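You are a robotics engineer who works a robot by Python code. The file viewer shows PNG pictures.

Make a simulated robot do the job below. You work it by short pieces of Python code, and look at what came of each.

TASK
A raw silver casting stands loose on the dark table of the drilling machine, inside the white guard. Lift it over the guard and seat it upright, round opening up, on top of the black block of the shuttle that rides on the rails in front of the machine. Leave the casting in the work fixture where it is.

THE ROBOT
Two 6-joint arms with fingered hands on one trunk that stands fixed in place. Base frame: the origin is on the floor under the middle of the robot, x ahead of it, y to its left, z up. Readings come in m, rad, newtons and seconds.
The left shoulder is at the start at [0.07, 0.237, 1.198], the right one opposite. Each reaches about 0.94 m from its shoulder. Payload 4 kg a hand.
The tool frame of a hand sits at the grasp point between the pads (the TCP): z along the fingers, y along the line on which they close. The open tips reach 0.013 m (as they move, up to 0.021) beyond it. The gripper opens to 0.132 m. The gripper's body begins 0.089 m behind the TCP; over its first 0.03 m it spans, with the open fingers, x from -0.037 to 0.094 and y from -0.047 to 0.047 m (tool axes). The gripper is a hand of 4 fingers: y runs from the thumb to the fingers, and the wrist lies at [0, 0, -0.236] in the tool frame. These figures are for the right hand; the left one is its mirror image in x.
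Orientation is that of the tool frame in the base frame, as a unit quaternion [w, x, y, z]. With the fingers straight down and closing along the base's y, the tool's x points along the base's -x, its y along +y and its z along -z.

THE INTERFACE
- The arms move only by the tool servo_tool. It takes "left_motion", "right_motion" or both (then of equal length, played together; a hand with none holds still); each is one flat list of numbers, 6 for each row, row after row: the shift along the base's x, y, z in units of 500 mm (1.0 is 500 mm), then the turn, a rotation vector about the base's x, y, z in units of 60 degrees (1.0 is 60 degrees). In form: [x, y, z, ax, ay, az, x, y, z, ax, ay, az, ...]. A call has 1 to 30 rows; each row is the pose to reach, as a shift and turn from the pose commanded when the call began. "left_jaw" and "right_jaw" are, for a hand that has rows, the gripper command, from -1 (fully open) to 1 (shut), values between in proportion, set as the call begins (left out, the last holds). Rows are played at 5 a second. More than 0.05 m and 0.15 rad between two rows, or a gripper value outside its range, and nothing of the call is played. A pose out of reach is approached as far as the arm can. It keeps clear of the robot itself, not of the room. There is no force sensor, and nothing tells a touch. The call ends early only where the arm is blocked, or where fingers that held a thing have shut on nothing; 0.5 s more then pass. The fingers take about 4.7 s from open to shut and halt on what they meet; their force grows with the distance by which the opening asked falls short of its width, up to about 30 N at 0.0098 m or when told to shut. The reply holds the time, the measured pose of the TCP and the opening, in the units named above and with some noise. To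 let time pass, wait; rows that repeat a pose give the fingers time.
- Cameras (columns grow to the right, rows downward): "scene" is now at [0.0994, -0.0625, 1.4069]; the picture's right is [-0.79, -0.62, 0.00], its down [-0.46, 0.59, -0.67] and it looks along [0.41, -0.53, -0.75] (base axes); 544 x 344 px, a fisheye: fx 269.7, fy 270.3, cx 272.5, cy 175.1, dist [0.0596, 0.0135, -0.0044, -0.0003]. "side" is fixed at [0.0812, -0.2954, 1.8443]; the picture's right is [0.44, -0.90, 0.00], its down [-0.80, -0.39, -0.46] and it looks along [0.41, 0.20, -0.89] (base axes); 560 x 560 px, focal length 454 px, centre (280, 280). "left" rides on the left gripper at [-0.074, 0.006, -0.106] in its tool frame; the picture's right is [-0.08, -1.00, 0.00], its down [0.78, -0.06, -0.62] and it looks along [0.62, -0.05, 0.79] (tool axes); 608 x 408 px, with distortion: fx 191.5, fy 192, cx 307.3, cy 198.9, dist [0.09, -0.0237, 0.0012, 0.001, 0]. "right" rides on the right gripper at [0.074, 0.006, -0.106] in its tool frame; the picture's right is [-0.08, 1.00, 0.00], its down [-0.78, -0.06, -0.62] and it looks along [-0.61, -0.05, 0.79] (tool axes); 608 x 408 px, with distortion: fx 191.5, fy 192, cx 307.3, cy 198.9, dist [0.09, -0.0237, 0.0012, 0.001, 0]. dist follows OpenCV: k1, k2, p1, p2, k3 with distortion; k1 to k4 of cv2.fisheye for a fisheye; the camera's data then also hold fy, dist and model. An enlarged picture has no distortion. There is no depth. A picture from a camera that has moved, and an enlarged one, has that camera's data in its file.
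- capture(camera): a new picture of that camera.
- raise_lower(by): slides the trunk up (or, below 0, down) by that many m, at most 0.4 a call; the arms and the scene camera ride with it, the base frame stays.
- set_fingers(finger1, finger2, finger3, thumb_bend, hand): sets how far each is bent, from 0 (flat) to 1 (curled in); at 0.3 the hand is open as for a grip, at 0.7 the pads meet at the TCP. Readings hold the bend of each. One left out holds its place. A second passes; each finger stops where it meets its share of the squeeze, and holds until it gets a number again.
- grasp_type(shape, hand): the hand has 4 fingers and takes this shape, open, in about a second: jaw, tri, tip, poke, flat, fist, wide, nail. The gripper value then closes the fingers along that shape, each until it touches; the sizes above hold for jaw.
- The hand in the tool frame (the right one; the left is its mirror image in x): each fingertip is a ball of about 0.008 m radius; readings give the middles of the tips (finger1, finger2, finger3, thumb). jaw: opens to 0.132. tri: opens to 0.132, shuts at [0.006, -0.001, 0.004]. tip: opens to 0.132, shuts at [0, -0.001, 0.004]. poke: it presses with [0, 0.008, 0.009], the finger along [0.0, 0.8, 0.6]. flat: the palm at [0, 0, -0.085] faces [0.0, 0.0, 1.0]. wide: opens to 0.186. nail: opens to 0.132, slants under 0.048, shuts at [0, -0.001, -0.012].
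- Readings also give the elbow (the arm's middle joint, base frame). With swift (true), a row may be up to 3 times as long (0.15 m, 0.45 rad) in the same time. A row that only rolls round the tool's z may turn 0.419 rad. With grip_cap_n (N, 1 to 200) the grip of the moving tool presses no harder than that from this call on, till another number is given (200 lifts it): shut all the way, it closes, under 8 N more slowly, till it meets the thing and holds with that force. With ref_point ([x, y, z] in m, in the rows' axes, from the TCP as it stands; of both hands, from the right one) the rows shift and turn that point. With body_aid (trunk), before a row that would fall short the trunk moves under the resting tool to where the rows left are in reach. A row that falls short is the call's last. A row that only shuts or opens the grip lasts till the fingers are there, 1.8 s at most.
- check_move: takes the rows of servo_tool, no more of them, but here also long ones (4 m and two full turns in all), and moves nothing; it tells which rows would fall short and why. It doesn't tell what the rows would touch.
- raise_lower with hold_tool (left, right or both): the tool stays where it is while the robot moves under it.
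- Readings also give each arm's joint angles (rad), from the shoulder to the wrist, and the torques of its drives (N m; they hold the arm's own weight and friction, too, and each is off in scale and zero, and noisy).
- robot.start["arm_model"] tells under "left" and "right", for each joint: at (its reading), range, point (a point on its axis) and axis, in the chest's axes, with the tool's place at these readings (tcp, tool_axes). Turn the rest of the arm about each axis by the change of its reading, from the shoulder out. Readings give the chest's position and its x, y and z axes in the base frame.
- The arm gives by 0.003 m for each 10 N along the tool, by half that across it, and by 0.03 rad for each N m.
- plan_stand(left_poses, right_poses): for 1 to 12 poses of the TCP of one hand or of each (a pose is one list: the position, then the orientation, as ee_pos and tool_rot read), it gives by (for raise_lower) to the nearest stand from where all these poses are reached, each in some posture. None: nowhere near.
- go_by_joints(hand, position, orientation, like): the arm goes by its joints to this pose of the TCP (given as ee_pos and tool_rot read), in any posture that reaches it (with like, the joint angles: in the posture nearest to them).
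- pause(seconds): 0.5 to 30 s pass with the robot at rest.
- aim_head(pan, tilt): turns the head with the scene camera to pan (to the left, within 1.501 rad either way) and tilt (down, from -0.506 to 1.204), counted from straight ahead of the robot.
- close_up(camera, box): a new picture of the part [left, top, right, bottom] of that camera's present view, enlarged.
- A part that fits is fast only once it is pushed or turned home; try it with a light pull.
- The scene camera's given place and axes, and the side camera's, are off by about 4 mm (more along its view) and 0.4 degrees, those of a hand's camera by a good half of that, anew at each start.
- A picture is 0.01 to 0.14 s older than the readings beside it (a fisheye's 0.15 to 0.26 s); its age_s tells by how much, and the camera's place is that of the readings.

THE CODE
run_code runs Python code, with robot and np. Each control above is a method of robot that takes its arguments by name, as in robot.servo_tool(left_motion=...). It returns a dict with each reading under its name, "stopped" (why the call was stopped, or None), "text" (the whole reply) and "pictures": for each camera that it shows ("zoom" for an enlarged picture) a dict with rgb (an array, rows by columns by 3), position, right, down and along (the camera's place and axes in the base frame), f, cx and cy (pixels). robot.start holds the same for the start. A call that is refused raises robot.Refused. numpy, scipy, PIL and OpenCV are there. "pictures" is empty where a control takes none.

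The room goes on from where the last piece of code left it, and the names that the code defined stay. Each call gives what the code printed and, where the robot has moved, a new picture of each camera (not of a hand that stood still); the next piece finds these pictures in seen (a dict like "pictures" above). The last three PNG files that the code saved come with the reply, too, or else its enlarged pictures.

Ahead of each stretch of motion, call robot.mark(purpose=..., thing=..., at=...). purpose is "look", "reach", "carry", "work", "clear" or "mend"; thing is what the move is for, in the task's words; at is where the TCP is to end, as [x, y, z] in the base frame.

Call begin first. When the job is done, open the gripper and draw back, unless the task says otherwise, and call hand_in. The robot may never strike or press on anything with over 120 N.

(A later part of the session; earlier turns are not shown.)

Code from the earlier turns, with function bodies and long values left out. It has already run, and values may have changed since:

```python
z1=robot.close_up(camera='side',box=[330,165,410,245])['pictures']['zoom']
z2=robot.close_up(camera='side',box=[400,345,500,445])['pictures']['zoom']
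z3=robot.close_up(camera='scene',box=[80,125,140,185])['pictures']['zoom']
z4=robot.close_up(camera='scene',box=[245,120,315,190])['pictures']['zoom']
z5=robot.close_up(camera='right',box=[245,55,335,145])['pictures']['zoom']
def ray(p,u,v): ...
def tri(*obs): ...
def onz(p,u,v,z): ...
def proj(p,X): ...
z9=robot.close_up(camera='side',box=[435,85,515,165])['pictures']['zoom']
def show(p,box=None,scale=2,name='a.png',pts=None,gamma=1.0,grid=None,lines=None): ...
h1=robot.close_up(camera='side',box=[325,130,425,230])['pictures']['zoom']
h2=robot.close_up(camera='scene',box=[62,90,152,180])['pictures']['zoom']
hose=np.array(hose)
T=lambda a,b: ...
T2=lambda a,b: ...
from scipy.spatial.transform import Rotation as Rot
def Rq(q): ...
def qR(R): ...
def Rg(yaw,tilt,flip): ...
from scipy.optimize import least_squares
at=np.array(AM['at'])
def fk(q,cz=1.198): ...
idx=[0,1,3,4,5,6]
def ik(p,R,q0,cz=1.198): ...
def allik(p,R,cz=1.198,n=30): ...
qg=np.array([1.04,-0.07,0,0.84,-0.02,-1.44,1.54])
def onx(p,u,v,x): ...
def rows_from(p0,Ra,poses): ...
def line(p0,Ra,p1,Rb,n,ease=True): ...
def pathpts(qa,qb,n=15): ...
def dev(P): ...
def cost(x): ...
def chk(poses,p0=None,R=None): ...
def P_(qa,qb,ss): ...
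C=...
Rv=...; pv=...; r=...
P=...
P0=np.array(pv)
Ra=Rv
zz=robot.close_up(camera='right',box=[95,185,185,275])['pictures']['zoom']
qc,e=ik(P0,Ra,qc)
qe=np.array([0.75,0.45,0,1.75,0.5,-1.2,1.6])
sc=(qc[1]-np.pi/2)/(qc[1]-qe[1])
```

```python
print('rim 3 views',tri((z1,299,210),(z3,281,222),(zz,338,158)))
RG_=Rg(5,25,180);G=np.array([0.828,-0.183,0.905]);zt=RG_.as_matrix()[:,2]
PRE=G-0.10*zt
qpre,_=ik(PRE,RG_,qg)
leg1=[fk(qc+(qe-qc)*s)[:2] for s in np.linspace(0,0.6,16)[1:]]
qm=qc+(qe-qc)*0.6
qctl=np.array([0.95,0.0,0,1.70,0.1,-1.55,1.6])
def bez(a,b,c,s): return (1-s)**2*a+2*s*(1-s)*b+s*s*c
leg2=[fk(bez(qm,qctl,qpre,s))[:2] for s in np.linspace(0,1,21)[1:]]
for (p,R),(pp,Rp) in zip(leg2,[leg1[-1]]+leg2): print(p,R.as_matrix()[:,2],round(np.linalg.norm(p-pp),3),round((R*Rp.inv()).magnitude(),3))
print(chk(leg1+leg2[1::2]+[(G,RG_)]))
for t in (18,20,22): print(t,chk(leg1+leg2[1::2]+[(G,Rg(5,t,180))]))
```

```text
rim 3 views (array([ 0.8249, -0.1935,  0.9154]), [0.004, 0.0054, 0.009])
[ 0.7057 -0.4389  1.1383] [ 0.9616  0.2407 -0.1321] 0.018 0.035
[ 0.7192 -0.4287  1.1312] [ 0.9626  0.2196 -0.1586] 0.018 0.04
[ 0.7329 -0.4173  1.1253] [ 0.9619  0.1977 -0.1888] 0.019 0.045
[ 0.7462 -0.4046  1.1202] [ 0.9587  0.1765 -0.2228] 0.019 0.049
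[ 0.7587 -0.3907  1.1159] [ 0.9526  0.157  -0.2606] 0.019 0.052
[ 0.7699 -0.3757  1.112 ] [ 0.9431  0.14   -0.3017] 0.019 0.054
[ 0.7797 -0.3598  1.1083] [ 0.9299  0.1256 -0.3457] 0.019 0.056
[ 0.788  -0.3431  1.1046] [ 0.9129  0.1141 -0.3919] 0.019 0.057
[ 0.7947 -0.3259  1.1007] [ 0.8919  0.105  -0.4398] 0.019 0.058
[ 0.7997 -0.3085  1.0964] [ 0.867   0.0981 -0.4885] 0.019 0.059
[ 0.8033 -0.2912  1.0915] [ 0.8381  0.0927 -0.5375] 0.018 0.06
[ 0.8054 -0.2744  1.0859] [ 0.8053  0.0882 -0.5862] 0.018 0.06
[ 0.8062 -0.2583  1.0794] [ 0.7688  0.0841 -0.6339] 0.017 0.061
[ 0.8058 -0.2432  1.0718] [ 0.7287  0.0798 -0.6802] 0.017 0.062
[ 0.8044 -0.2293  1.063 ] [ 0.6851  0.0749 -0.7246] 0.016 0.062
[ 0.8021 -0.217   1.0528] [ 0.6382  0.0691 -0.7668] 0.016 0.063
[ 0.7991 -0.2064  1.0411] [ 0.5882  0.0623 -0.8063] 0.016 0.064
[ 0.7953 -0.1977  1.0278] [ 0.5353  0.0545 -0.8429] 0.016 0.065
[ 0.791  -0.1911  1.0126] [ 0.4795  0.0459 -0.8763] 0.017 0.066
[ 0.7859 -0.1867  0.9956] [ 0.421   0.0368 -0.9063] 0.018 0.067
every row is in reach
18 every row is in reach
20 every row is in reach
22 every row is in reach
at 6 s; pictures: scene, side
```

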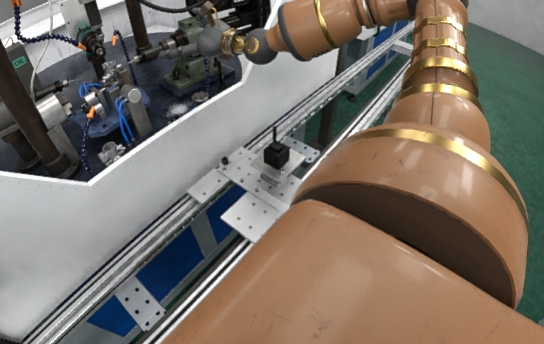

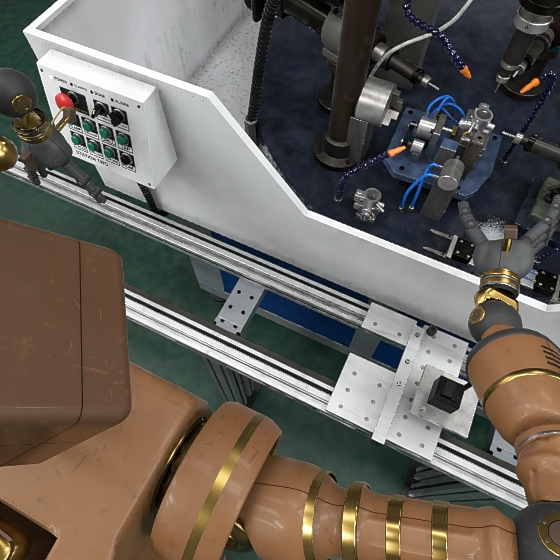

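```python
CUR=[np.array(pv),Rv]
def go(poses,jaw=None,**kw):
    if jaw is not None: kw['right_jaw']=float(jaw)
    r=robot.servo_tool(right_motion=rows_from(CUR[0],CUR[1],poses),**kw)
    CUR[0],CUR[1]=np.array(poses[-1][0],float),poses[-1][1]
    print('stopped:',r['stopped'],'t',r['t'],'pos',r['right_ee_pos'],'err',np.array(r['right_ee_pos'])-CUR[0],'rot err',np.degrees((Rq(r['right_tool_rot'])*CUR[1].inv()).as_rotvec()),'w',r['right_width'],'bend',r['right_bend'],'\n q',r['right_joint angles'],'tq',r['right_joint torques'],'chest',r['chest position'])
    return r
jw=lambda w:1-2*w/0.132
robot.mark(purpose='reach',thing='raw silver casting',at=[float(x) for x in PRE])
r=go(leg1,jaw=jw(0.105))
qq=r['right_joint angles']
if r['stopped'] is None and qq[1]<1.4 and qq[5]<-0.2 and np.linalg.norm(np.array(r['right_ee_pos'])-CUR[0])<0.008:
    r=go(leg2)
print(r['text'])
```

```text
stopped: None t 9.6 pos [0.6935, -0.4469, 1.1463] err [ 0.0006  0.0009 -0.0004] rot err [ 0.1752 -0.1036  0.0874] w 0.1025 bend [0.39, 0.38, 0.38, 0.4] 
 q [0.302, 1.087, 0.0, 1.812, 1.236, -0.515, 1.3] tq [12.68, 14.45, 1.89, 4.27, -0.04, 0.76, 0.23] chest [0.0, 0.0007, 1.198]
stopped: None t 14.2 pos [0.7878, -0.1882, 0.9951] err [ 0.0019 -0.0015 -0.0005] rot err [-0.1284  0.1482 -0.2146] w 0.1025 bend [0.38, 0.38, 0.38, 0.4] 
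 q [1.021, -0.08, 0.0, 1.162, -0.033, -1.751, 1.532] tq [23.74, -2.25, 2.0, 9.3, -0.02, 0.26, 0.31] chest [-0.0002, 0.0006, 1.198]
t: 14.2
left_ee_pos: [0.4356, 0.3695, 1.0806]
left_tool_rot: [0.001, 0.0, 1.0, -0.001]
left_width: 0.1317
left_shape: jaw
left_bend: [0.3, 0.3, 0.3, 0.3]
left_fingertips: [[-0.0236, 0.0739, 0.0052], [0.0006, 0.0741, 0.0048], [0.0228, 0.074, 0.0057], [-0.0002, -0.0759, 0.0034]]
left_joint angles: [-0.147, 2.48, 0.0, 2.087, 2.354, -1.033, 1.932]
left_joint torques: [9.01, 9.24, 0.24, -5.22, 0.02, 0.0, -0.06]
left_elbow: [0.1416, 0.4581, 1.4727]
right_ee_pos: [0.7878, -0.1882, 0.9951]
right_tool_rot: [-0.008, 0.976, 0.041, 0.215]
right_width: 0.1025
right_shape: jaw
right_bend: [0.38, 0.38, 0.38, 0.4]
right_fingertips: [[0.0236, 0.0601, 0.005], [0.0003, 0.0605, 0.0055], [-0.0229, 0.0598, 0.005], [-0.0001, -0.0619, 0.0038]]
right_joint angles: [1.021, -0.08, 0.0, 1.162, -0.033, -1.751, 1.532]
right_joint torques: [23.74, -2.25, 2.0, 9.3, -0.02, 0.26, 0.31]
right_elbow: [0.3916, -0.2059, 1.0397]
right joints allow a turn about the tool's z of: [1.396, -4.538]
trunk travel left (down, up): [-0.681, 0.259]
chest position: [-0.0002, 0.0006, 1.198]
chest axes: [[1.0, -0.0002, -0.0002], [0.0002, 1.0, 0.0], [0.0002, 0.0, 1.0]]
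head pan, tilt: [-0.906, 0.841]
at 14 s; pictures: scene, right, side
```

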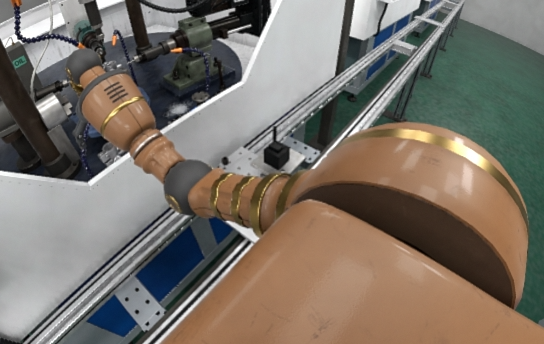

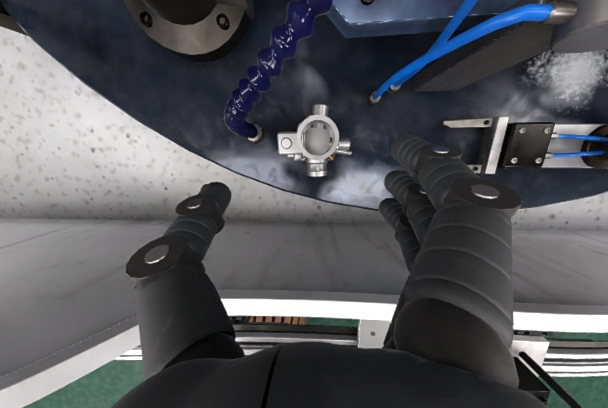

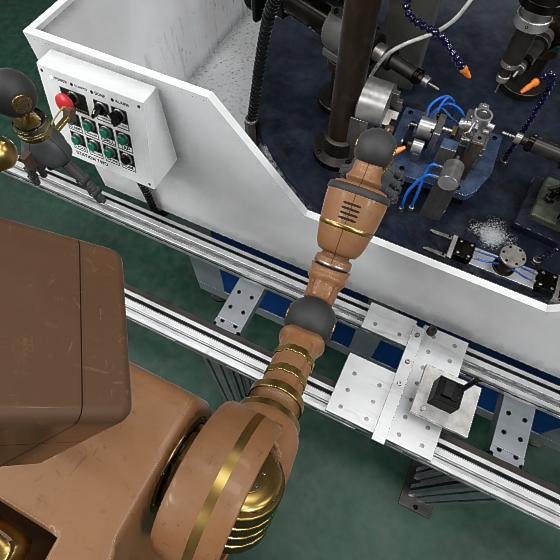

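```python
V2=dict(seen)
g1=robot.close_up(camera='right',box=[252,96,380,182])['pictures']['zoom']
print({a:b for a,b in g1.items() if a!='rgb'})
print({a:b for a,b in V2['right'].items() if a!='rgb'})
show(g1,[100,10,520,410],2.2,'a.png',grid=20)
show(V2['right'],None,2,'b.png',pts=hose,grid=40,gamma=0.8)
```

```text
{'position': array([ 0.8107, -0.1895,  1.1212]), 'right': array([ 0.0139, -0.9994, -0.033 ]), 'down': array([-0.973 , -0.0212,  0.2295]), 'along': array([-0.2301,  0.0289, -0.9728]), 'f': 919.8, 'cx': 263.7, 'cy': 485.9, 'age_s': 0.033}
{'position': array([ 0.8107, -0.1895,  1.1212]), 'right': array([ 0.0139, -0.9994, -0.033 ]), 'down': array([-0.973 , -0.0212,  0.2295]), 'along': array([-0.2301,  0.0289, -0.9728]), 'f': 191.5, 'cx': 307.3, 'cy': 198.9, 'fy': 192.0, 'dist': array([ 0.09  , -0.0237,  0.0012,  0.001 ,  0.    ]), 'model': 'radial', 'age_s': 0.033}
at 14 s; pictures: a.png, b.png
```

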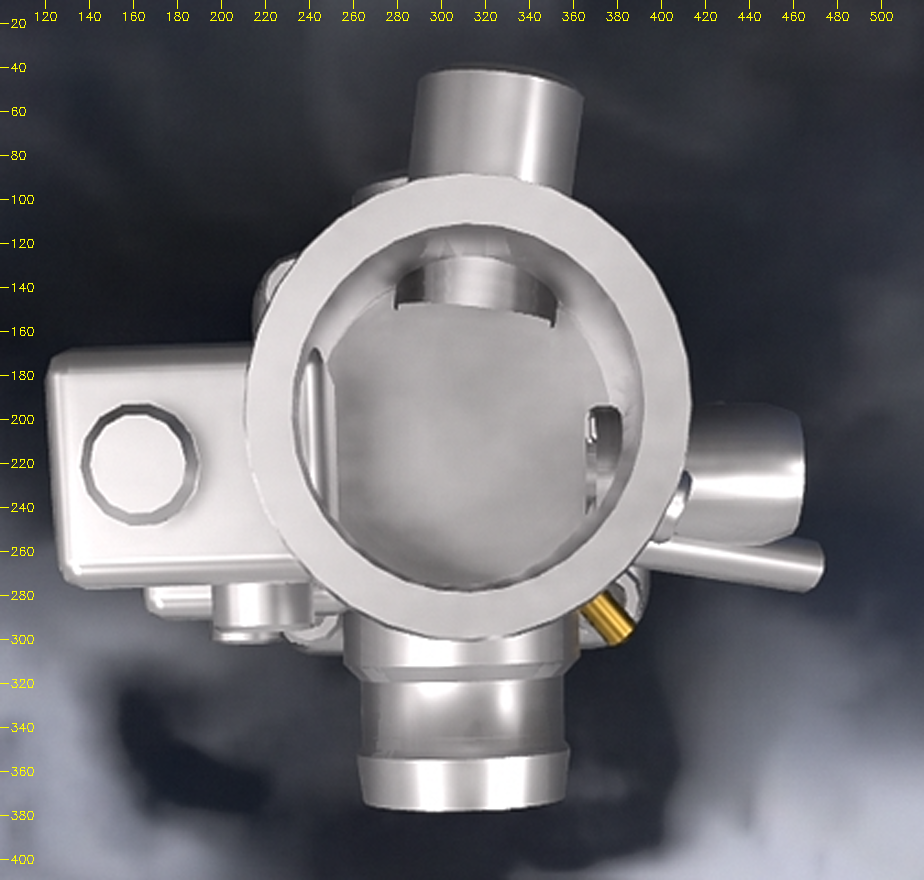

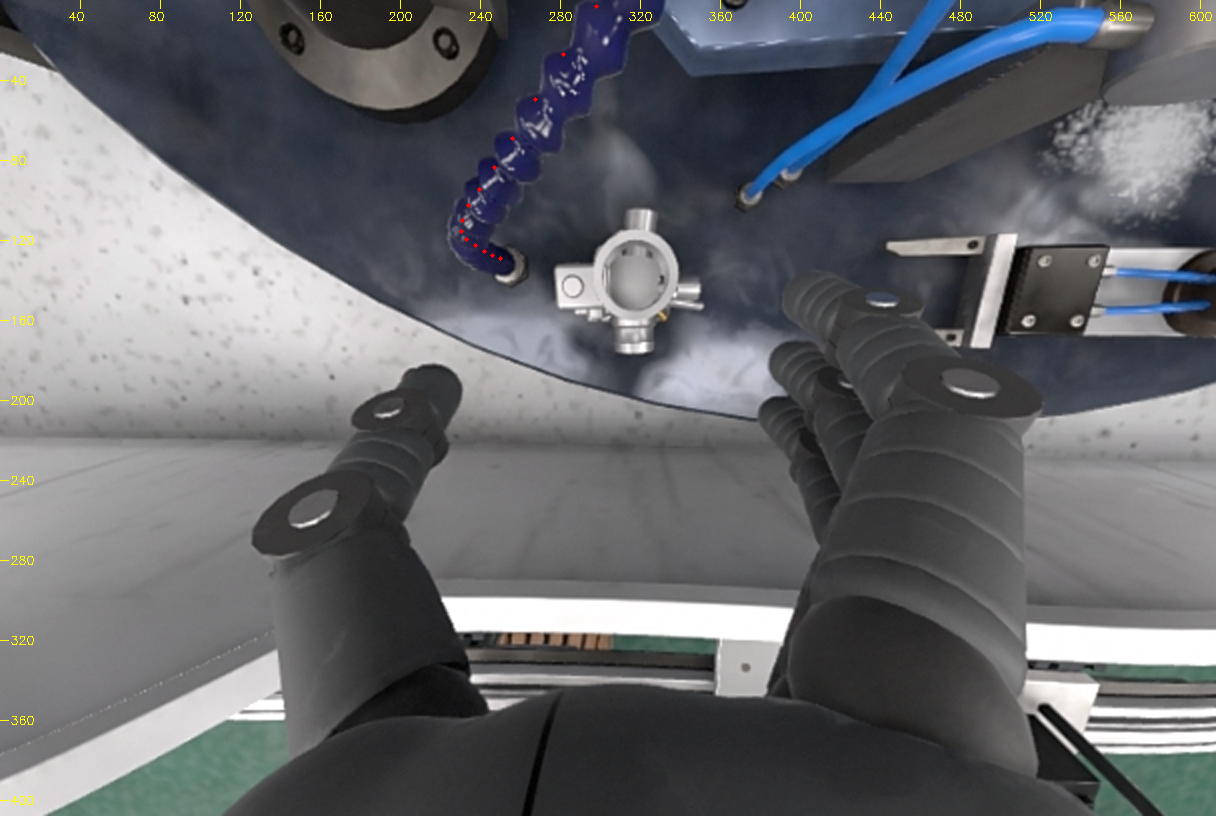

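```python
OBS={
'rim':[('side',z1,299,209),('scene',z3,281,221),('h1',zz,338,158),('h2',g1,312,196)],
'cap':[('side',z1,208,188),('scene',z3,210,269),('h1',zz,251,143),('h2',g1,162,220)],
'lever':[('side',z1,372,327),('scene',z3,419,236),('h2',g1,470,266)],
'sscrew':[('side',z1,342,262),('scene',z3,350,217),('h1',zz,383,198),('h2',g1,409,240)],
'bscrew':[('side',z1,217,253),('scene',z3,273,292),('h1',zz,253,197),('h2',g1,212,300)],
'tube':[('side',z1,240,368),('h1',zz,288,303),('h2',g1,309,375)],
'bolt':[('side',h1,126,178),('scene',h2,116,421),('h1',zz,333,21),('h2',V2['right'],223,20)],
'pin':[('side',z2,431,194),('scene',z4,232,64),('h0',z5,227,365)],
'b1':[('side',z2,189,296),('scene',z4,262,296),('h0',z5,389,131)],
'b2':[('side',z2,331,360),('scene',z4,347,219),('h0',z5,229,146)],
'b3':[('side',z2,230,169),('scene',z4,148,235),('h0',z5,399,297)],
'p1':[('side',z2,260,192),('scene',z4,185,199),('h0',z5,372,285)],
'p2':[('side',z2,235,272),('scene',z4,256,239),('h0',z5,363,176)],
'p3':[('side',z2,291,297),('scene',z4,290,209),('h0',z5,300,181)],
'p4':[('side',z2,317,216),('scene',z4,219,173),('h0',z5,311,289)],
'p5':[('side',z2,320,315),('scene',z4,311,205),('h0',z5,261,179)],
'p6':[('side',z2,345,236),('scene',z4,240,167),('h0',z5,275,285)],
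'pl1':[('side',z2,58,369),('scene',z4,283,478),('h0',z5,454,3)],
'pl2':[('side',z2,150,107),('scene',z4,46,336),('h0',z5,463,330)],
'pl3':[('side',z2,378,518),('scene',z4,471,289),('h0',z5,107,36)],
}
def corr(p,e):
    M=np.stack([p['right'],p['down'],p['along']],1)
    M2=M@Rot.from_rotvec(e[3:]).as_matrix()
    q=dict(p);q['position']=np.array(p['position'])+M@e[:3];q['right'],q['down'],q['along']=M2.T
    return q
def ba(OBS,extra=None):
    names=list(OBS);groups=sorted({o[0] for v in OBS.values() for o in v})
    keys=['side','scene','hand']+[g for g in groups if g not in('side','scene')]
    sig={k:np.r_[[.0008]*3,[np.radians(.12)]*3] for k in keys}
    sig['side']=sig['scene']=np.r_[.003,.003,.006,[np.radians(.3)]*3];sig['hand']=np.r_[.0017,.0017,.003,[np.radians(.18)]*3]
    X0=np.array([tri(*[o[1:] for o in OBS[n]])[0] for n in names])
    loc={}
    for n in names:
        for i,(g,p,u,v) in enumerate(OBS[n]):
            M=np.stack([p['right'],p['down'],p['along']],1);loc[n,i]=(M,np.linalg.solve(M,ray(p,u,v)[1]))
    def E(x):
        e={k:x[6*i:6*i+6]*sig[k] for i,k in enumerate(keys)}
        return {k:(e[k]+e['hand'] if k[0]=='h' and k!='hand' else e[k]+e['scene'] if k.startswith('scene') and k!='scene' else e[k]) for k in keys}
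    def f(x):
        e=E(x);X=x[6*len(keys):].reshape(-1,3)*1e-3+X0;res=[x[:6*len(keys)]]
        Rm={k:Rot.from_rotvec(e[k][3:]).as_matrix() for k in keys}
        for j,n in enumerate(names):
            for i,(g,p,u,v) in enumerate(OBS[n]):
                M,dl=loc[n,i];o=p['position']+M@e[g][:3];d=M@Rm[g]@dl;w=X[j]-o
                res.append(np.cross(w/np.linalg.norm(w),d)*p['f']/(1.5 if p['f']>500 else 0.8))
        if extra: res.append(extra(dict(zip(names,X))))
        return np.concatenate(res)
    s=least_squares(f,np.zeros(6*len(keys)+3*len(names)))
    print('cost',s.cost,{k:s.x[6*i:6*i+6].round(1) for i,k in enumerate(keys)})
    return E(s.x),dict(zip(names,s.x[6*len(keys):].reshape(-1,3)*1e-3+X0))
EC,XP=ba(OBS)
for n in XP: print(n,XP[n])
gc=corr(g1,EC['h2']);zr=XP['rim'][2]
for n,u,v,dz in [('rimL',211,194,0),('rimR',413,194,0),('rimT',312,88,0),('rimB',312,300,0),('blk far L',130,167,-.005),('blk far R',212,165,-.005),('blk near L',135,272,-.004),('blk near R',235,269,-.004),('blk end a',120,180,-.006),('blk end b',126,265,-.006),('tube L',265,375,-.042),('tube R',356,374,-.042),('stube',465,225,-.032),('ftube',328,42,-.03)]:
    print(n,onz(gc,u,v,zr+dz)-XP['rim'])
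```

```text
cost 18.378777506145298 {'side': array([-0.2,  0.7, -0.4, -0.7, -0. ,  0.4]), 'scene': array([ 0.3,  0.6,  1. , -1.1,  0.6,  0.4]), 'hand': array([ 0.8, -1.3,  1.1,  1. ,  0.6,  0.3]), 'h0': array([ 0.1,  0.1, -0.2,  0.1,  0.2, -0.2]), 'h1': array([-0.2, -0.7, -0. ,  0.7, -0.1,  0.7]), 'h2': array([ 0.5, -0. ,  0.5, -0.1,  0.3, -0.3])}
rim [ 0.828  -0.1949  0.9089]
cap [ 0.8227 -0.1621  0.9089]
lever [ 0.814  -0.2353  0.8788]
sscrew [ 0.8194 -0.2171  0.9005]
bscrew [ 0.8054 -0.1729  0.8976]
tube [ 0.7846 -0.1963  0.865 ]
bolt [ 0.9561 -0.083   0.8472]
pin [ 0.4733 -0.5575  0.9121]
b1 [ 0.412  -0.4963  0.8726]
b2 [ 0.4126 -0.5514  0.8707]
b3 [ 0.4664 -0.4965  0.8718]
p1 [ 0.456  -0.5058  0.8893]
p2 [ 0.4223 -0.5058  0.8884]
p3 [ 0.4224 -0.527   0.8881]
p4 [ 0.457  -0.5279  0.8865]
p5 [ 0.4225 -0.5407  0.8805]
p6 [ 0.4565 -0.5411  0.8805]
pl1 [ 0.381  -0.4699  0.8157]
pl2 [ 0.4985 -0.4697  0.8181]
pl3 [ 0.381  -0.5989  0.8153]
rimL [0.0002 0.0219 0.    ]
rimR [ 0.0007 -0.0217  0.    ]
rimT [0.0218 0.0006 0.    ]
rimB [-0.022  -0.0006  0.    ]
blk far L [ 0.0061  0.0403 -0.005 ]
blk far R [ 0.0067  0.0221 -0.005 ]
blk near L [-0.0165  0.0394 -0.004 ]
blk near R [-0.0156  0.0168 -0.004 ]
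blk end a [ 0.0034  0.0428 -0.006 ]
blk end b [-0.015   0.0418 -0.006 ]
tube L [-0.0434  0.0108 -0.042 ]
tube R [-0.0427 -0.0139 -0.042 ]
stube [-0.004 -0.039 -0.032]
ftube [ 0.0376 -0.0035 -0.03  ]
at 14 s; pictures: none, as the robot has not moved
```

```python
RG_=Rg(1,21,180);zt=RG_.as_matrix()[:,2];yt=RG_.as_matrix()[:,1]
def grasp_pt(rim,depth=0.0125): return rim+np.array([0,0,-depth])-0.005*zt-0.0095*yt
G=grasp_pt(XP['rim']);print(G)
off=np.array([0.0013,-0.001,0])
tg=G-0.012*zt-off
robot.mark(purpose='reach',thing='raw silver casting',at=[float(x) for x in G])
r=go(line(CUR[0],CUR[1],tg,RG_,8),jaw=jw(0.091))
g2=robot.close_up(camera='right',box=[202,105,412,246])['pictures']['zoom']
print({a:b for a,b in g2.items() if a!='rgb'},r['right_fingertips'])
show(g2,None,2,'a.png',grid=20)
```

```text
[ 0.826  -0.1854  0.901 ]
stopped: None t 16.3 pos [0.8206, -0.1851, 0.9109] err [ 0.0002 -0.0006 -0.0013] rot err [-0.0776  0.2667  0.0346] w 0.0898 bend [0.43, 0.43, 0.43, 0.43] 
 q [1.091, -0.08, 0.0, 0.778, -0.054, -1.508, 1.609] tq [25.67, -1.38, 1.7, 9.18, 0.05, 0.27, 0.19] chest [0.0, 0.0006, 1.198]
{'position': array([ 0.8516, -0.1883,  1.037 ]), 'right': array([-0.0548, -0.9981, -0.0277]), 'down': array([-0.9538,  0.0441,  0.2972]), 'along': array([-0.2954,  0.0427, -0.9544]), 'f': 565.6, 'cx': 305.3, 'cy': 271.7, 'age_s': 0.043} [[0.0226, 0.0528, 0.0057], [0.0003, 0.0523, 0.0056], [-0.0226, 0.0536, 0.0052], [0.0003, -0.0552, 0.0028]]
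at 16 s; pictures: scene, right, side, a.png
```

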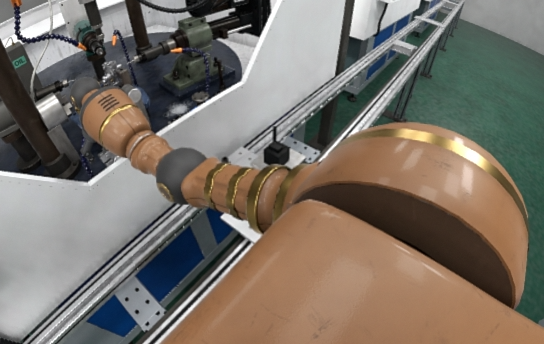

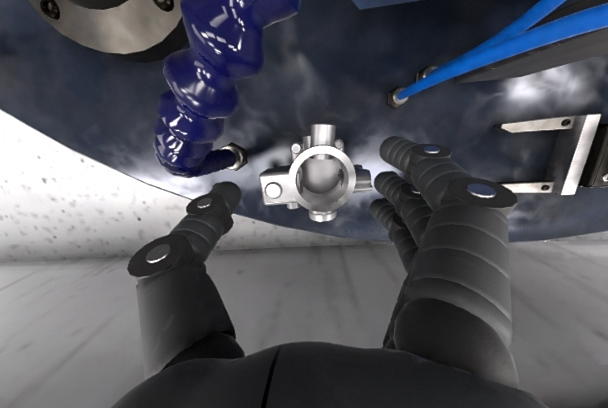

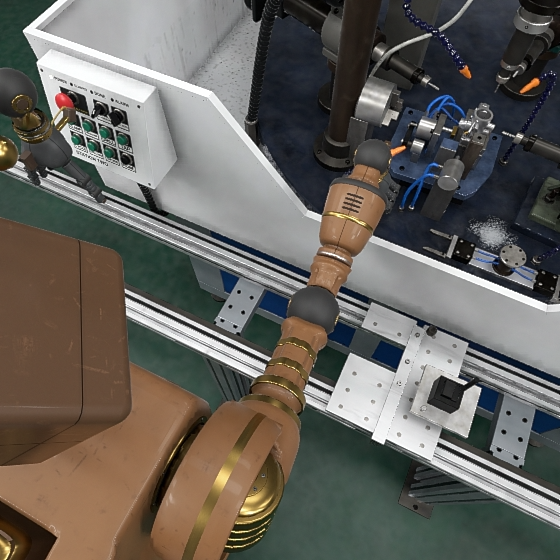

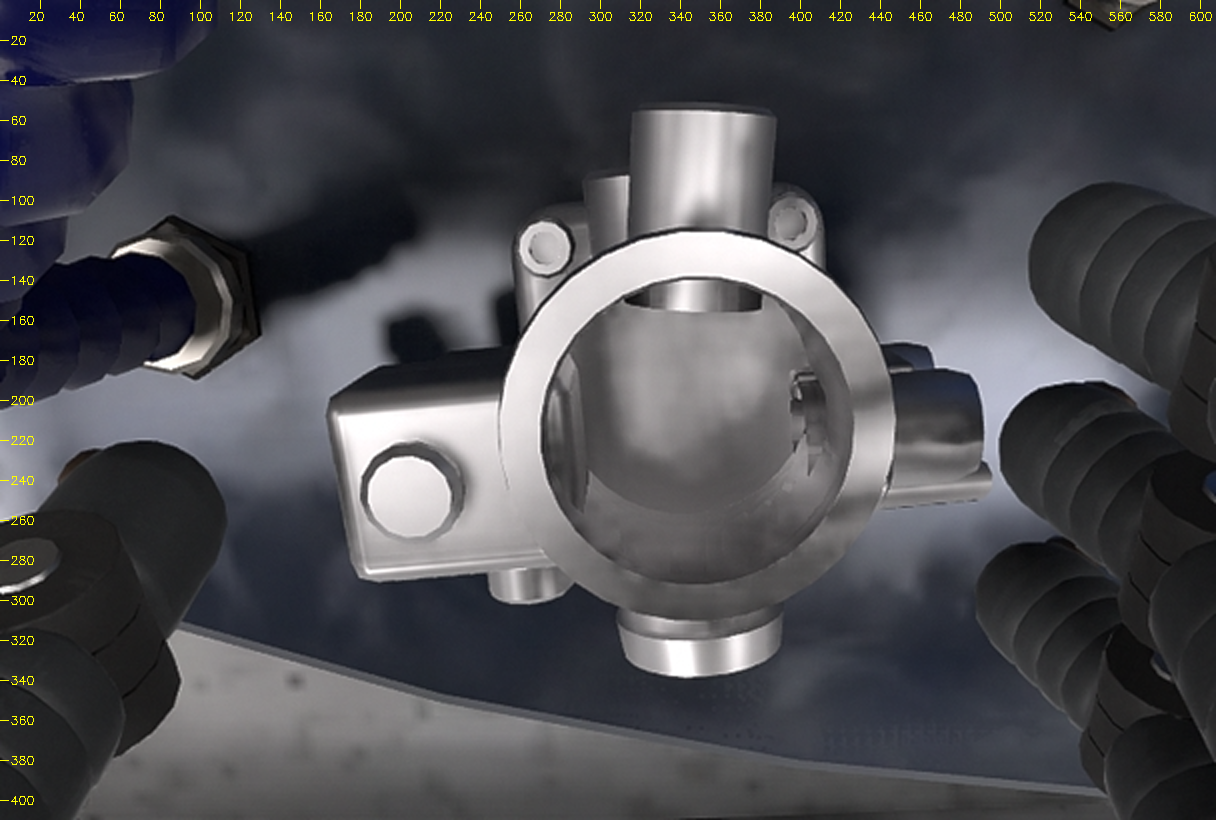

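```python
V3=dict(seen);r3=r
OBS['rim'].append(('h3',g2,348.5,216));OBS['cap'].append(('h3',g2,204.5,247.5))
OBS['bolt'].append(('h3',V3['right'],165,2)) if False else None
OBS['lever'].append(('h3',g2,494,240))
OBS['s_fl']=[('h2',g1,229,140),('h3',g2,272.5,123.5)]
EC,XP=ba(OBS)
for n in ('rim','cap','lever','tube','s_fl','b1','p1'): print(n,XP[n])
gc=corr(g2,EC['h3']);zr=XP['rim'][2]
for n,u,v,dz in [('rimL',250,214,0),('rimR',447,212,0),('rimT',348,115.5,0),('rimB',349,311,0),('screw fl',272.5,123.5,-.058),('screw fr',396,111,-.058),('base L',257,140,-.062),('base R',412.5,125,-.062)]:
    print(n,onz(gc,u,v,zr+dz)-XP['rim'])
zc=corr(z1,EC['side'])
for dz in (-.055,-.06):
  for n,u,v in [('screw nl',203,329),('screw nr',301,366)]: print(n,onz(zc,u,v,zr+dz)-XP['rim'])
for dz in (-.08,-.085,-.09):
  for n,u,v in [('base a',195,388),('base b',278,415)]: print(n,onz(zc,u,v,zr+dz)-XP['rim'])
Rm=Rq(r['right_tool_rot']);tips=np.array(r['right_ee_pos'])+Rm.apply(r['right_fingertips']);print(tips-XP['rim'])
print('hose foot hex',tri((gc,130,166),(zc,80,268)),tri((gc,97,189),(zc,40,272)))
show(gc,None,2,'a.png',pts=tips,gamma=0.7)
```

```text
cost 21.994571720827235 {'side': array([-0.2,  0.7, -0.4, -0.7, -0. ,  0.3]), 'scene': array([ 0.3,  0.6,  1. , -1. ,  0.6,  0.4]), 'hand': array([ 0.9, -1.3,  1.1,  0.9,  0.4,  0.3]), 'h0': array([ 0.1,  0.2, -0.2,  0.1,  0.2, -0.2]), 'h1': array([-0.3, -0.8, -0.1,  0.7, -0.2,  0.8]), 'h2': array([ 0.4,  0.5,  0.4, -0.5,  0.6, -0. ]), 'h3': array([ 0.1, -0.5,  0.2,  0.3, -0.3, -0.3])}
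rim [ 0.8276 -0.1949  0.9094]
cap [ 0.8221 -0.1622  0.9097]
lever [ 0.8132 -0.2354  0.88  ]
tube [ 0.7841 -0.1964  0.8658]
s_fl [ 0.8463 -0.1737  0.851 ]
b1 [ 0.4121 -0.4963  0.8729]
p1 [ 0.4561 -0.5057  0.8897]
rimL [0.0016 0.022  0.    ]
rimR [-0.0001 -0.0214  0.    ]
rimT [ 0.0215 -0.0004  0.    ]
rimB [-0.0224  0.0008  0.    ]
screw fl [ 0.0186  0.0206 -0.058 ]
screw fr [ 0.0202 -0.0177 -0.058 ]
base L [ 0.0136  0.0262 -0.062 ]
base R [ 0.0156 -0.0234 -0.062 ]
screw nl [-0.0243  0.0185 -0.055 ]
screw nr [-0.024  -0.0208 -0.055 ]
screw nl [-0.0206  0.0191 -0.06  ]
screw nr [-0.0203 -0.0204 -0.06  ]
base a [-0.033   0.0143 -0.08  ]
base b [-0.0308 -0.0188 -0.08  ]
base a [-0.0295  0.0148 -0.085 ]
base b [-0.0272 -0.0184 -0.085 ]
base a [-0.026   0.0154 -0.09  ]
base b [-0.0237 -0.018  -0.09  ]
[[ 0.0171 -0.0426  0.0042]
 [-0.0038 -0.0424 -0.0036]
 [-0.0253 -0.0441 -0.0113]
 [-0.0067  0.065  -0.0011]]
hose foot hex (array([ 0.8327, -0.1181,  0.8227]), [0.0001, 0.0001]) (array([ 0.8247, -0.1042,  0.8219]), [0.0004, 0.0004])
at 16 s; pictures: a.png
```

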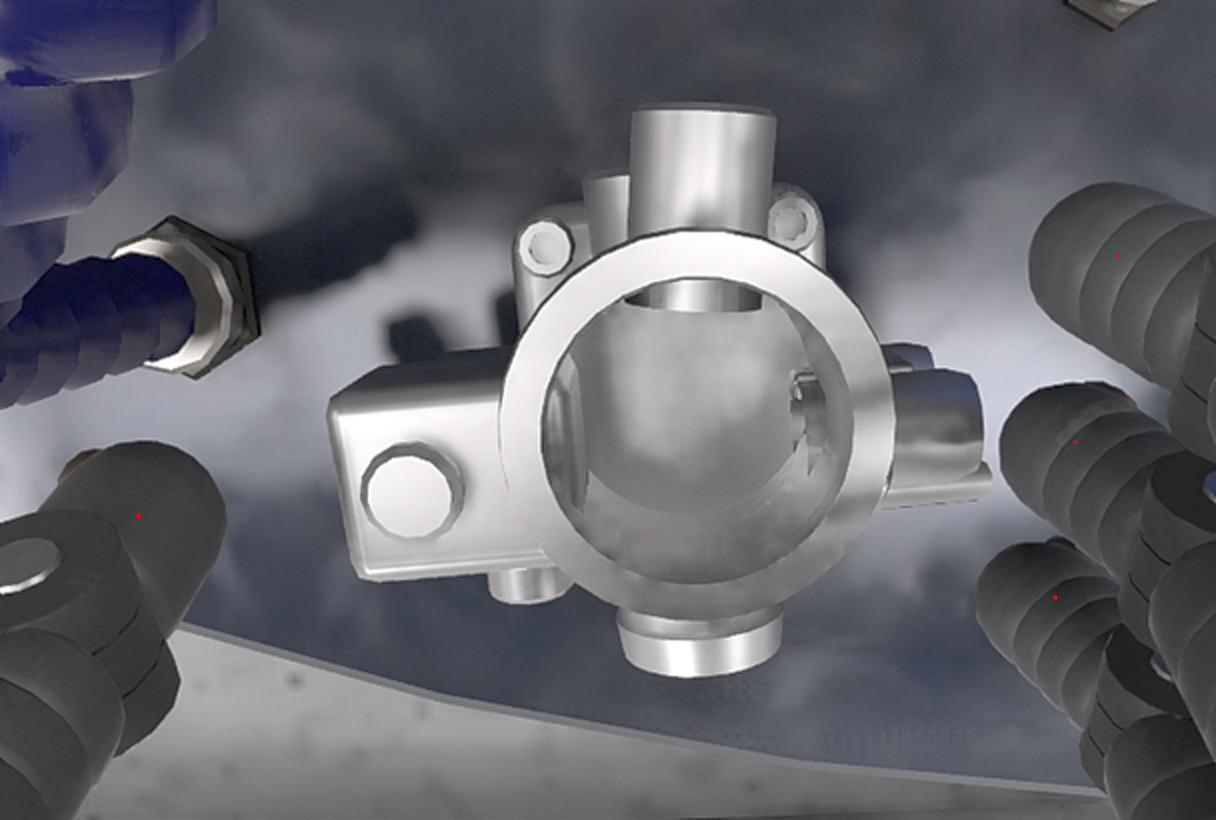

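```python
tg=CUR[0]+np.array([0.0035,-0.0005,-0.010])
robot.mark(purpose='reach',thing='raw silver casting',at=[float(x) for x in tg])
r=go([(CUR[0]+(tg-CUR[0])*0.6,RG_)]+[(tg,RG_)]*8,jaw=1,grip_cap_n=20)
g3=robot.close_up(camera='right',box=[202,105,412,246])['pictures']['zoom']
Rm=Rq(r['right_tool_rot']);tips=np.array(r['right_ee_pos'])+Rm.apply(r['right_fingertips']);print(tips-XP['rim'],r['right_fingertips'])
show(g3,None,2,'a.png',grid=20,gamma=0.8)
```

```text
stopped: None t 18.6 pos [0.824, -0.1865, 0.9046] err [ 0.0001 -0.0015  0.0024] rot err [-0.6379 -0.097  -0.0694] w 0.0588 bend [0.57, 0.46, 0.6, 0.5] 
 q [1.101, -0.08, 0.0, 0.74, -0.063, -1.473, 1.613] tq [21.31, -3.18, 1.83, 7.65, 0.56, -0.13, 0.29] chest [0.0012, 0.0, 1.198]
[[ 0.0204 -0.0206 -0.0019]
 [-0.0012 -0.0396 -0.0091]
 [-0.0234 -0.0158 -0.0174]
 [-0.0031  0.0518 -0.0075]] [[0.0229, 0.0294, 0.0061], [-0.0002, 0.048, 0.0051], [-0.0235, 0.0238, 0.0047], [0.0003, -0.0434, 0.0025]]
at 19 s; pictures: scene, right, side, a.png
```

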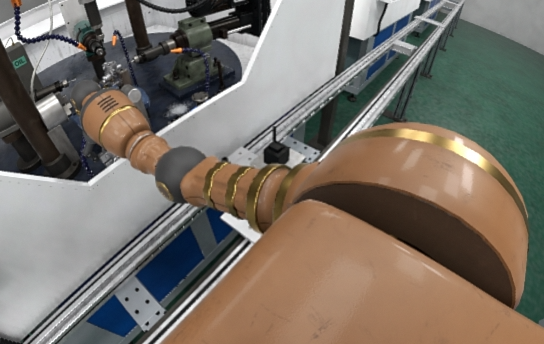

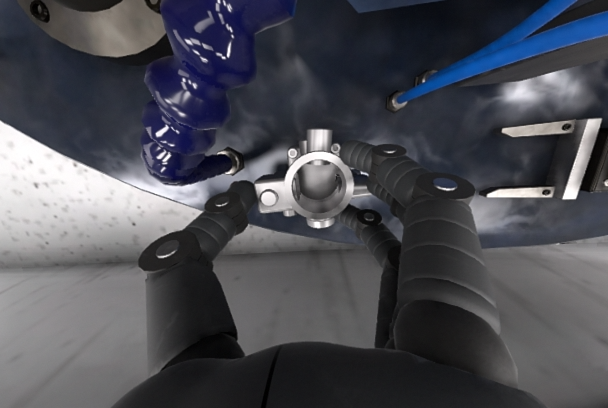

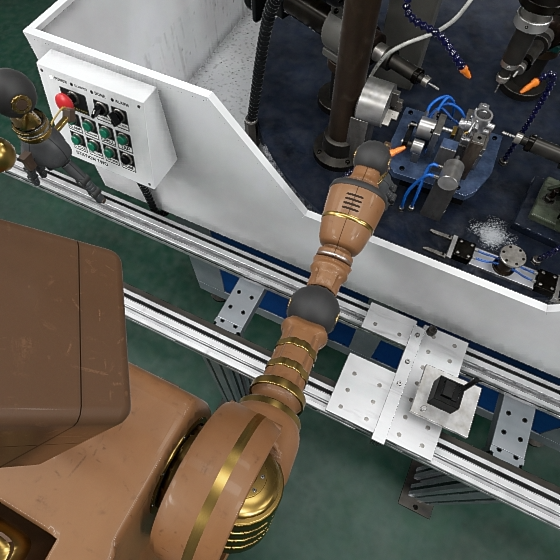

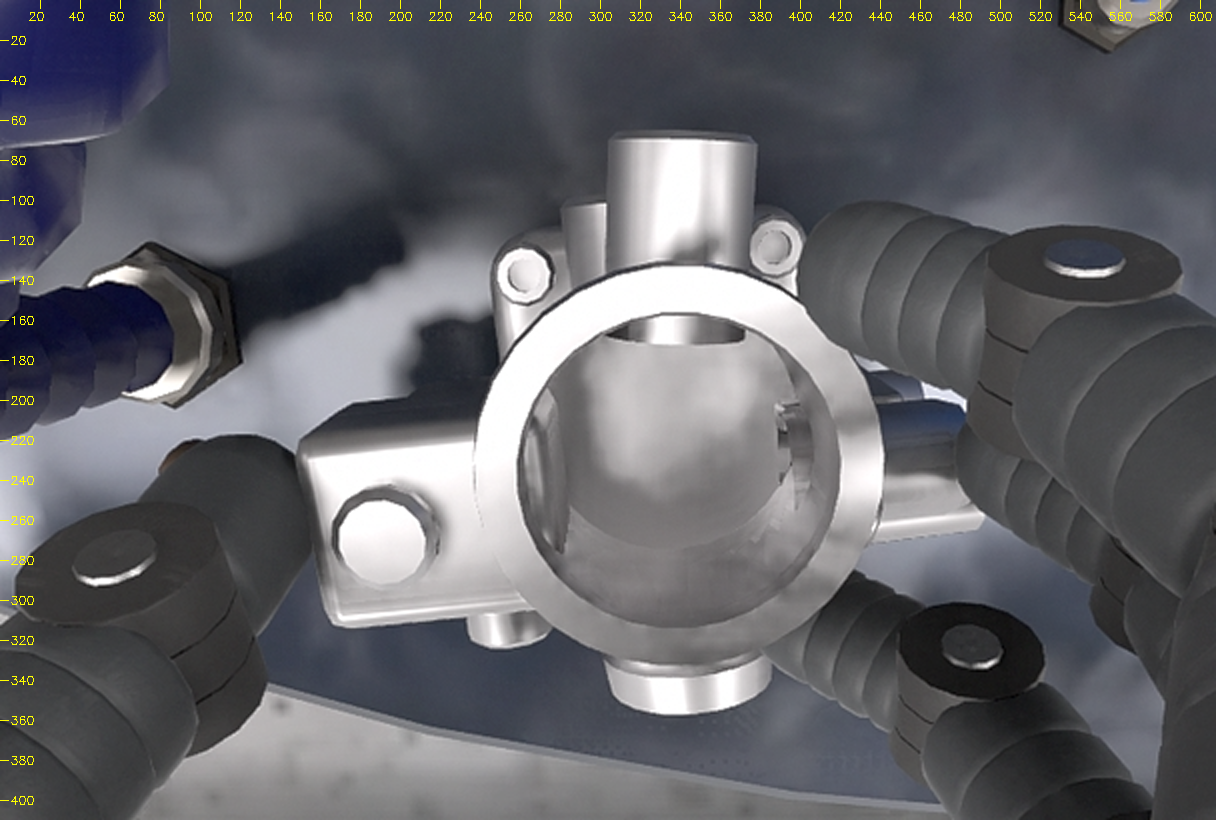

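```python
V4=dict(seen);r4=r
robot.mark(purpose='carry',thing='raw silver casting',at=[0.80,-0.185,0.945])
r=go(line(CUR[0],CUR[1],CUR[0]+[-0.004,0,0.022],RG_,5))
g4=robot.close_up(camera='right',box=[202,105,412,246])['pictures']['zoom']
print(r['right_fingertips'])
show(g4,None,2,'a.png',grid=20,gamma=0.8)
```

```text
stopped: None t 20.8 pos [0.8198, -0.1875, 0.9238] err [-0.0001 -0.0025 -0.0004] rot err [0.0372 0.0215 0.0561] w 0.0186 bend [0.66, 0.59, 0.72, 0.63] 
 q [1.098, -0.077, 0.0, 0.801, -0.051, -1.536, 1.607] tq [24.63, -2.12, 2.18, 9.45, -0.05, 0.1, 0.32] chest [0.0007, -0.0004, 1.1988]
[[0.0231, 0.0141, 0.0064], [-0.0001, 0.0248, 0.0049], [-0.023, 0.0047, 0.0056], [-0.0001, -0.0209, 0.0026]]
at 21 s; pictures: scene, right, side, a.png
```

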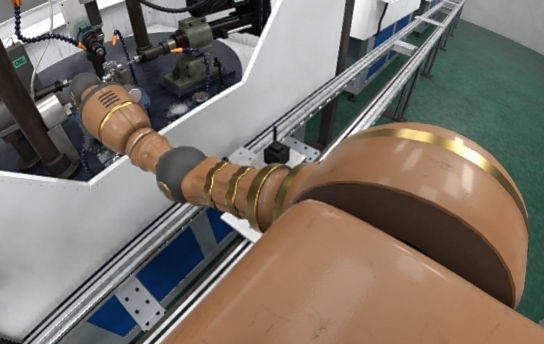

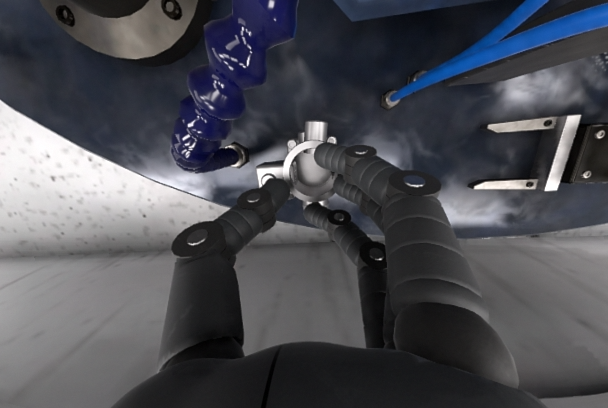

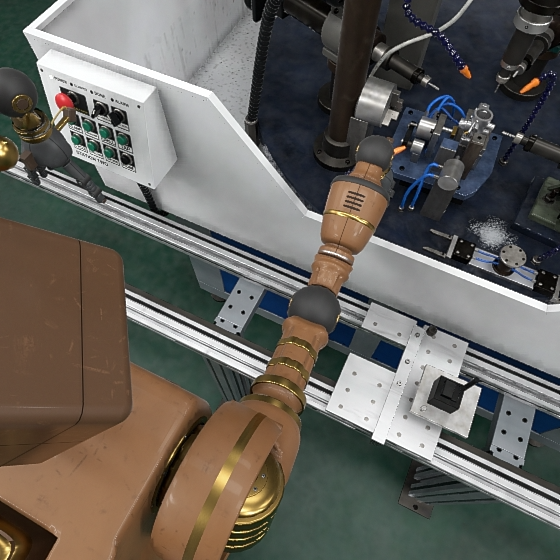

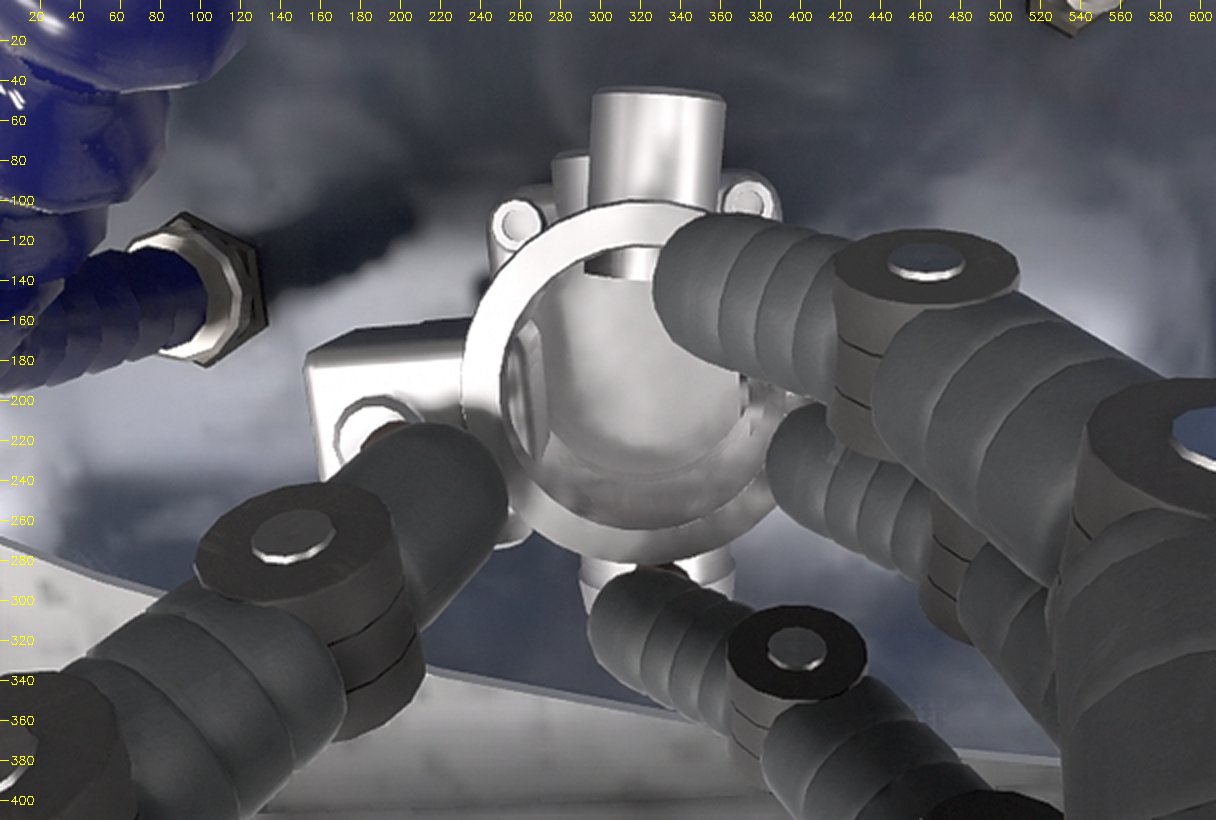

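```python
g5=robot.close_up(camera='right',box=[202,105,412,246])['pictures']['zoom']
c1=corr(g1,EC['h2']);c2=corr(g2,EC['h3']);cs=corr(z1,EC['side']);cc=corr(z3,EC['scene']);cz_=corr(zz,EC['h1'])
rim=XP['rim']
print('side tube end far edge',tri((c1,461,198),(c2,484,187))[0]-rim)
print('side tube end top',tri((c1,465,224),(c2,491,214),(cs,381,275),(cc,383,208))[0]-rim)
print('upper blk near bottom corner',tri((cs,166,246),(cc,235,335),(cz_,222,194))[0]-rim)
print('upper blk near top corner',tri((cs,177,210),(cc,210,299),(cz_,214,165))[0]-rim)
print('low blk near top corner',tri((cs,175,268),(cc,263,344),(cz_,239,213))[0]-rim)
print('low blk near bottom corner',tri((cs,165,300),(cz_,245,243))[0]-rim)
def circ(c,n,rad,k=40):
    n=np.array(n,float);n/=np.linalg.norm(n);a=np.cross(n,[0.3,0.5,0.8]);a/=np.linalg.norm(a);b=np.cross(n,a)
    t=np.linspace(0,2*np.pi,k);return np.array(c)+rad*(np.outer(np.cos(t),a)+np.outer(np.sin(t),b))
c5=corr(g5,EC['hand'])
show(c5,None,2,'a.png',lines=[circ(rim,[0,0,1],0.0218),circ(XP['cap'],[0,0,1],0.005),circ(XP['s_fl'],[0,0,1],0.004)],grid=20,gamma=0.8)
show(z9,[140,100,440,420],3,'b.png',grid=20)
```

```text
side tube end far edge [ 0.0014 -0.0358 -0.0224]
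side tube end top [-0.0042 -0.0358 -0.0146]
upper blk near bottom corner [-0.0176  0.0412 -0.0235]
upper blk near top corner [-0.0159  0.0404 -0.005 ]
low blk near top corner [-0.019   0.0355 -0.0324]
low blk near bottom corner [-0.0216  0.0358 -0.0491]
at 21 s; pictures: a.png, b.png
```

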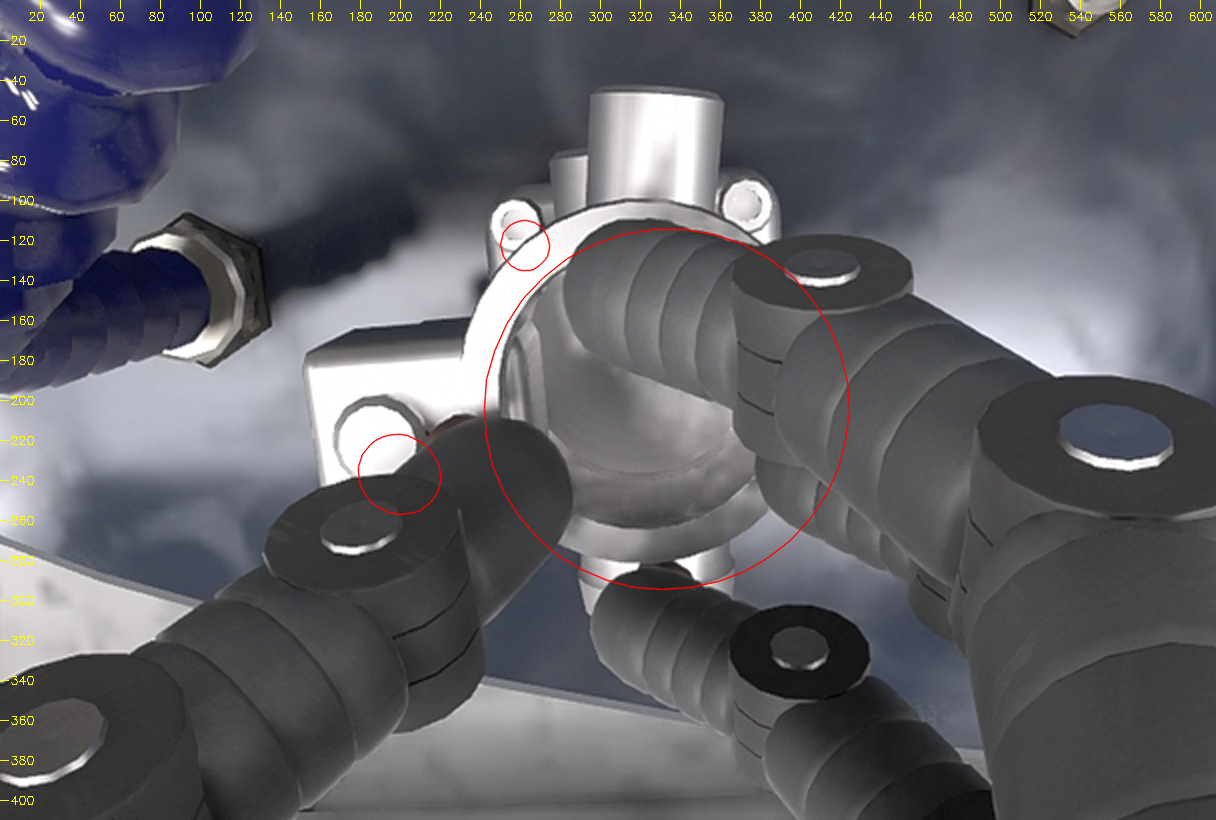

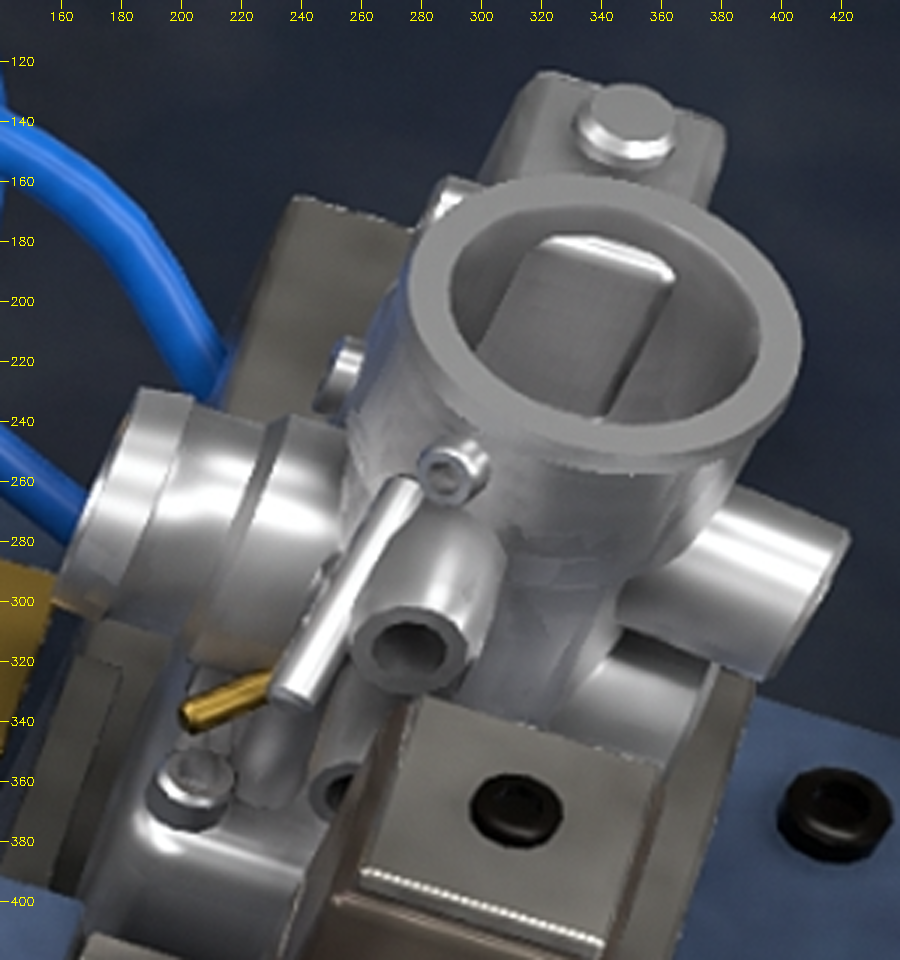

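```python
robot.mark(purpose='mend',thing='raw silver casting',at=[0.825,-0.189,0.893])
r=robot.set_fingers(finger1=0.41,finger2=0.41,finger3=0.41,thumb_bend=0.42,hand='right');print(r['text'])
g6=robot.close_up(camera='right',box=[202,105,412,246])['pictures']['zoom']
c6=corr(g6,EC['hand'])
show(c6,None,2,'a.png',lines=[circ(rim,[0,0,1],0.0218),circ(XP['cap'],[0,0,1],0.005),circ(XP['s_fl'],[0,0,1],0.004)],grid=20,gamma=0.8)
```

```text
t: 23.5
left_ee_pos: [0.4356, 0.3699, 1.0807]
left_tool_rot: [0.0, 0.0, 1.0, -0.001]
left_width: 0.1317
left_shape: jaw
left_bend: [0.3, 0.3, 0.3, 0.3]
left_fingertips: [[-0.0236, 0.0739, 0.0052], [0.0006, 0.0741, 0.0048], [0.0228, 0.074, 0.0057], [-0.0002, -0.0759, 0.0034]]
left_joint angles: [-0.145, 2.478, 0.0, 2.087, 2.354, -1.035, 1.932]
left_joint torques: [9.7, 9.36, -0.06, -5.14, 0.03, -0.06, 0.0]
left_elbow: [0.1402, 0.4581, 1.4709]
right_ee_pos: [0.8197, -0.1847, 0.9241]
right_tool_rot: [-0.002, 0.983, 0.009, 0.182]
right_width: 0.0939
right_shape: fingers
right_bend: [0.44, 0.41, 0.43, 0.44]
right_fingertips: [[0.023, 0.0511, 0.0066], [-0.0006, 0.0552, 0.0055], [-0.0225, 0.0524, 0.0061], [-0.0009, -0.0552, 0.0041]]
right_joint angles: [1.1, -0.08, 0.0, 0.803, -0.052, -1.538, 1.609]
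right_joint torques: [24.25, -2.12, 1.87, 9.35, -0.03, 0.14, 0.27]
right_elbow: [0.4036, -0.2088, 1.0636]
trunk travel left (down, up): [-0.681, 0.259]
chest position: [0.0007, 0.0001, 1.1988]
chest axes: [[1.0, 0.0002, -0.0004], [-0.0002, 1.0, -0.0001], [0.0004, 0.0001, 1.0]]
head pan, tilt: [-0.906, 0.841]
at 24 s; pictures: scene, right, side, a.png
```

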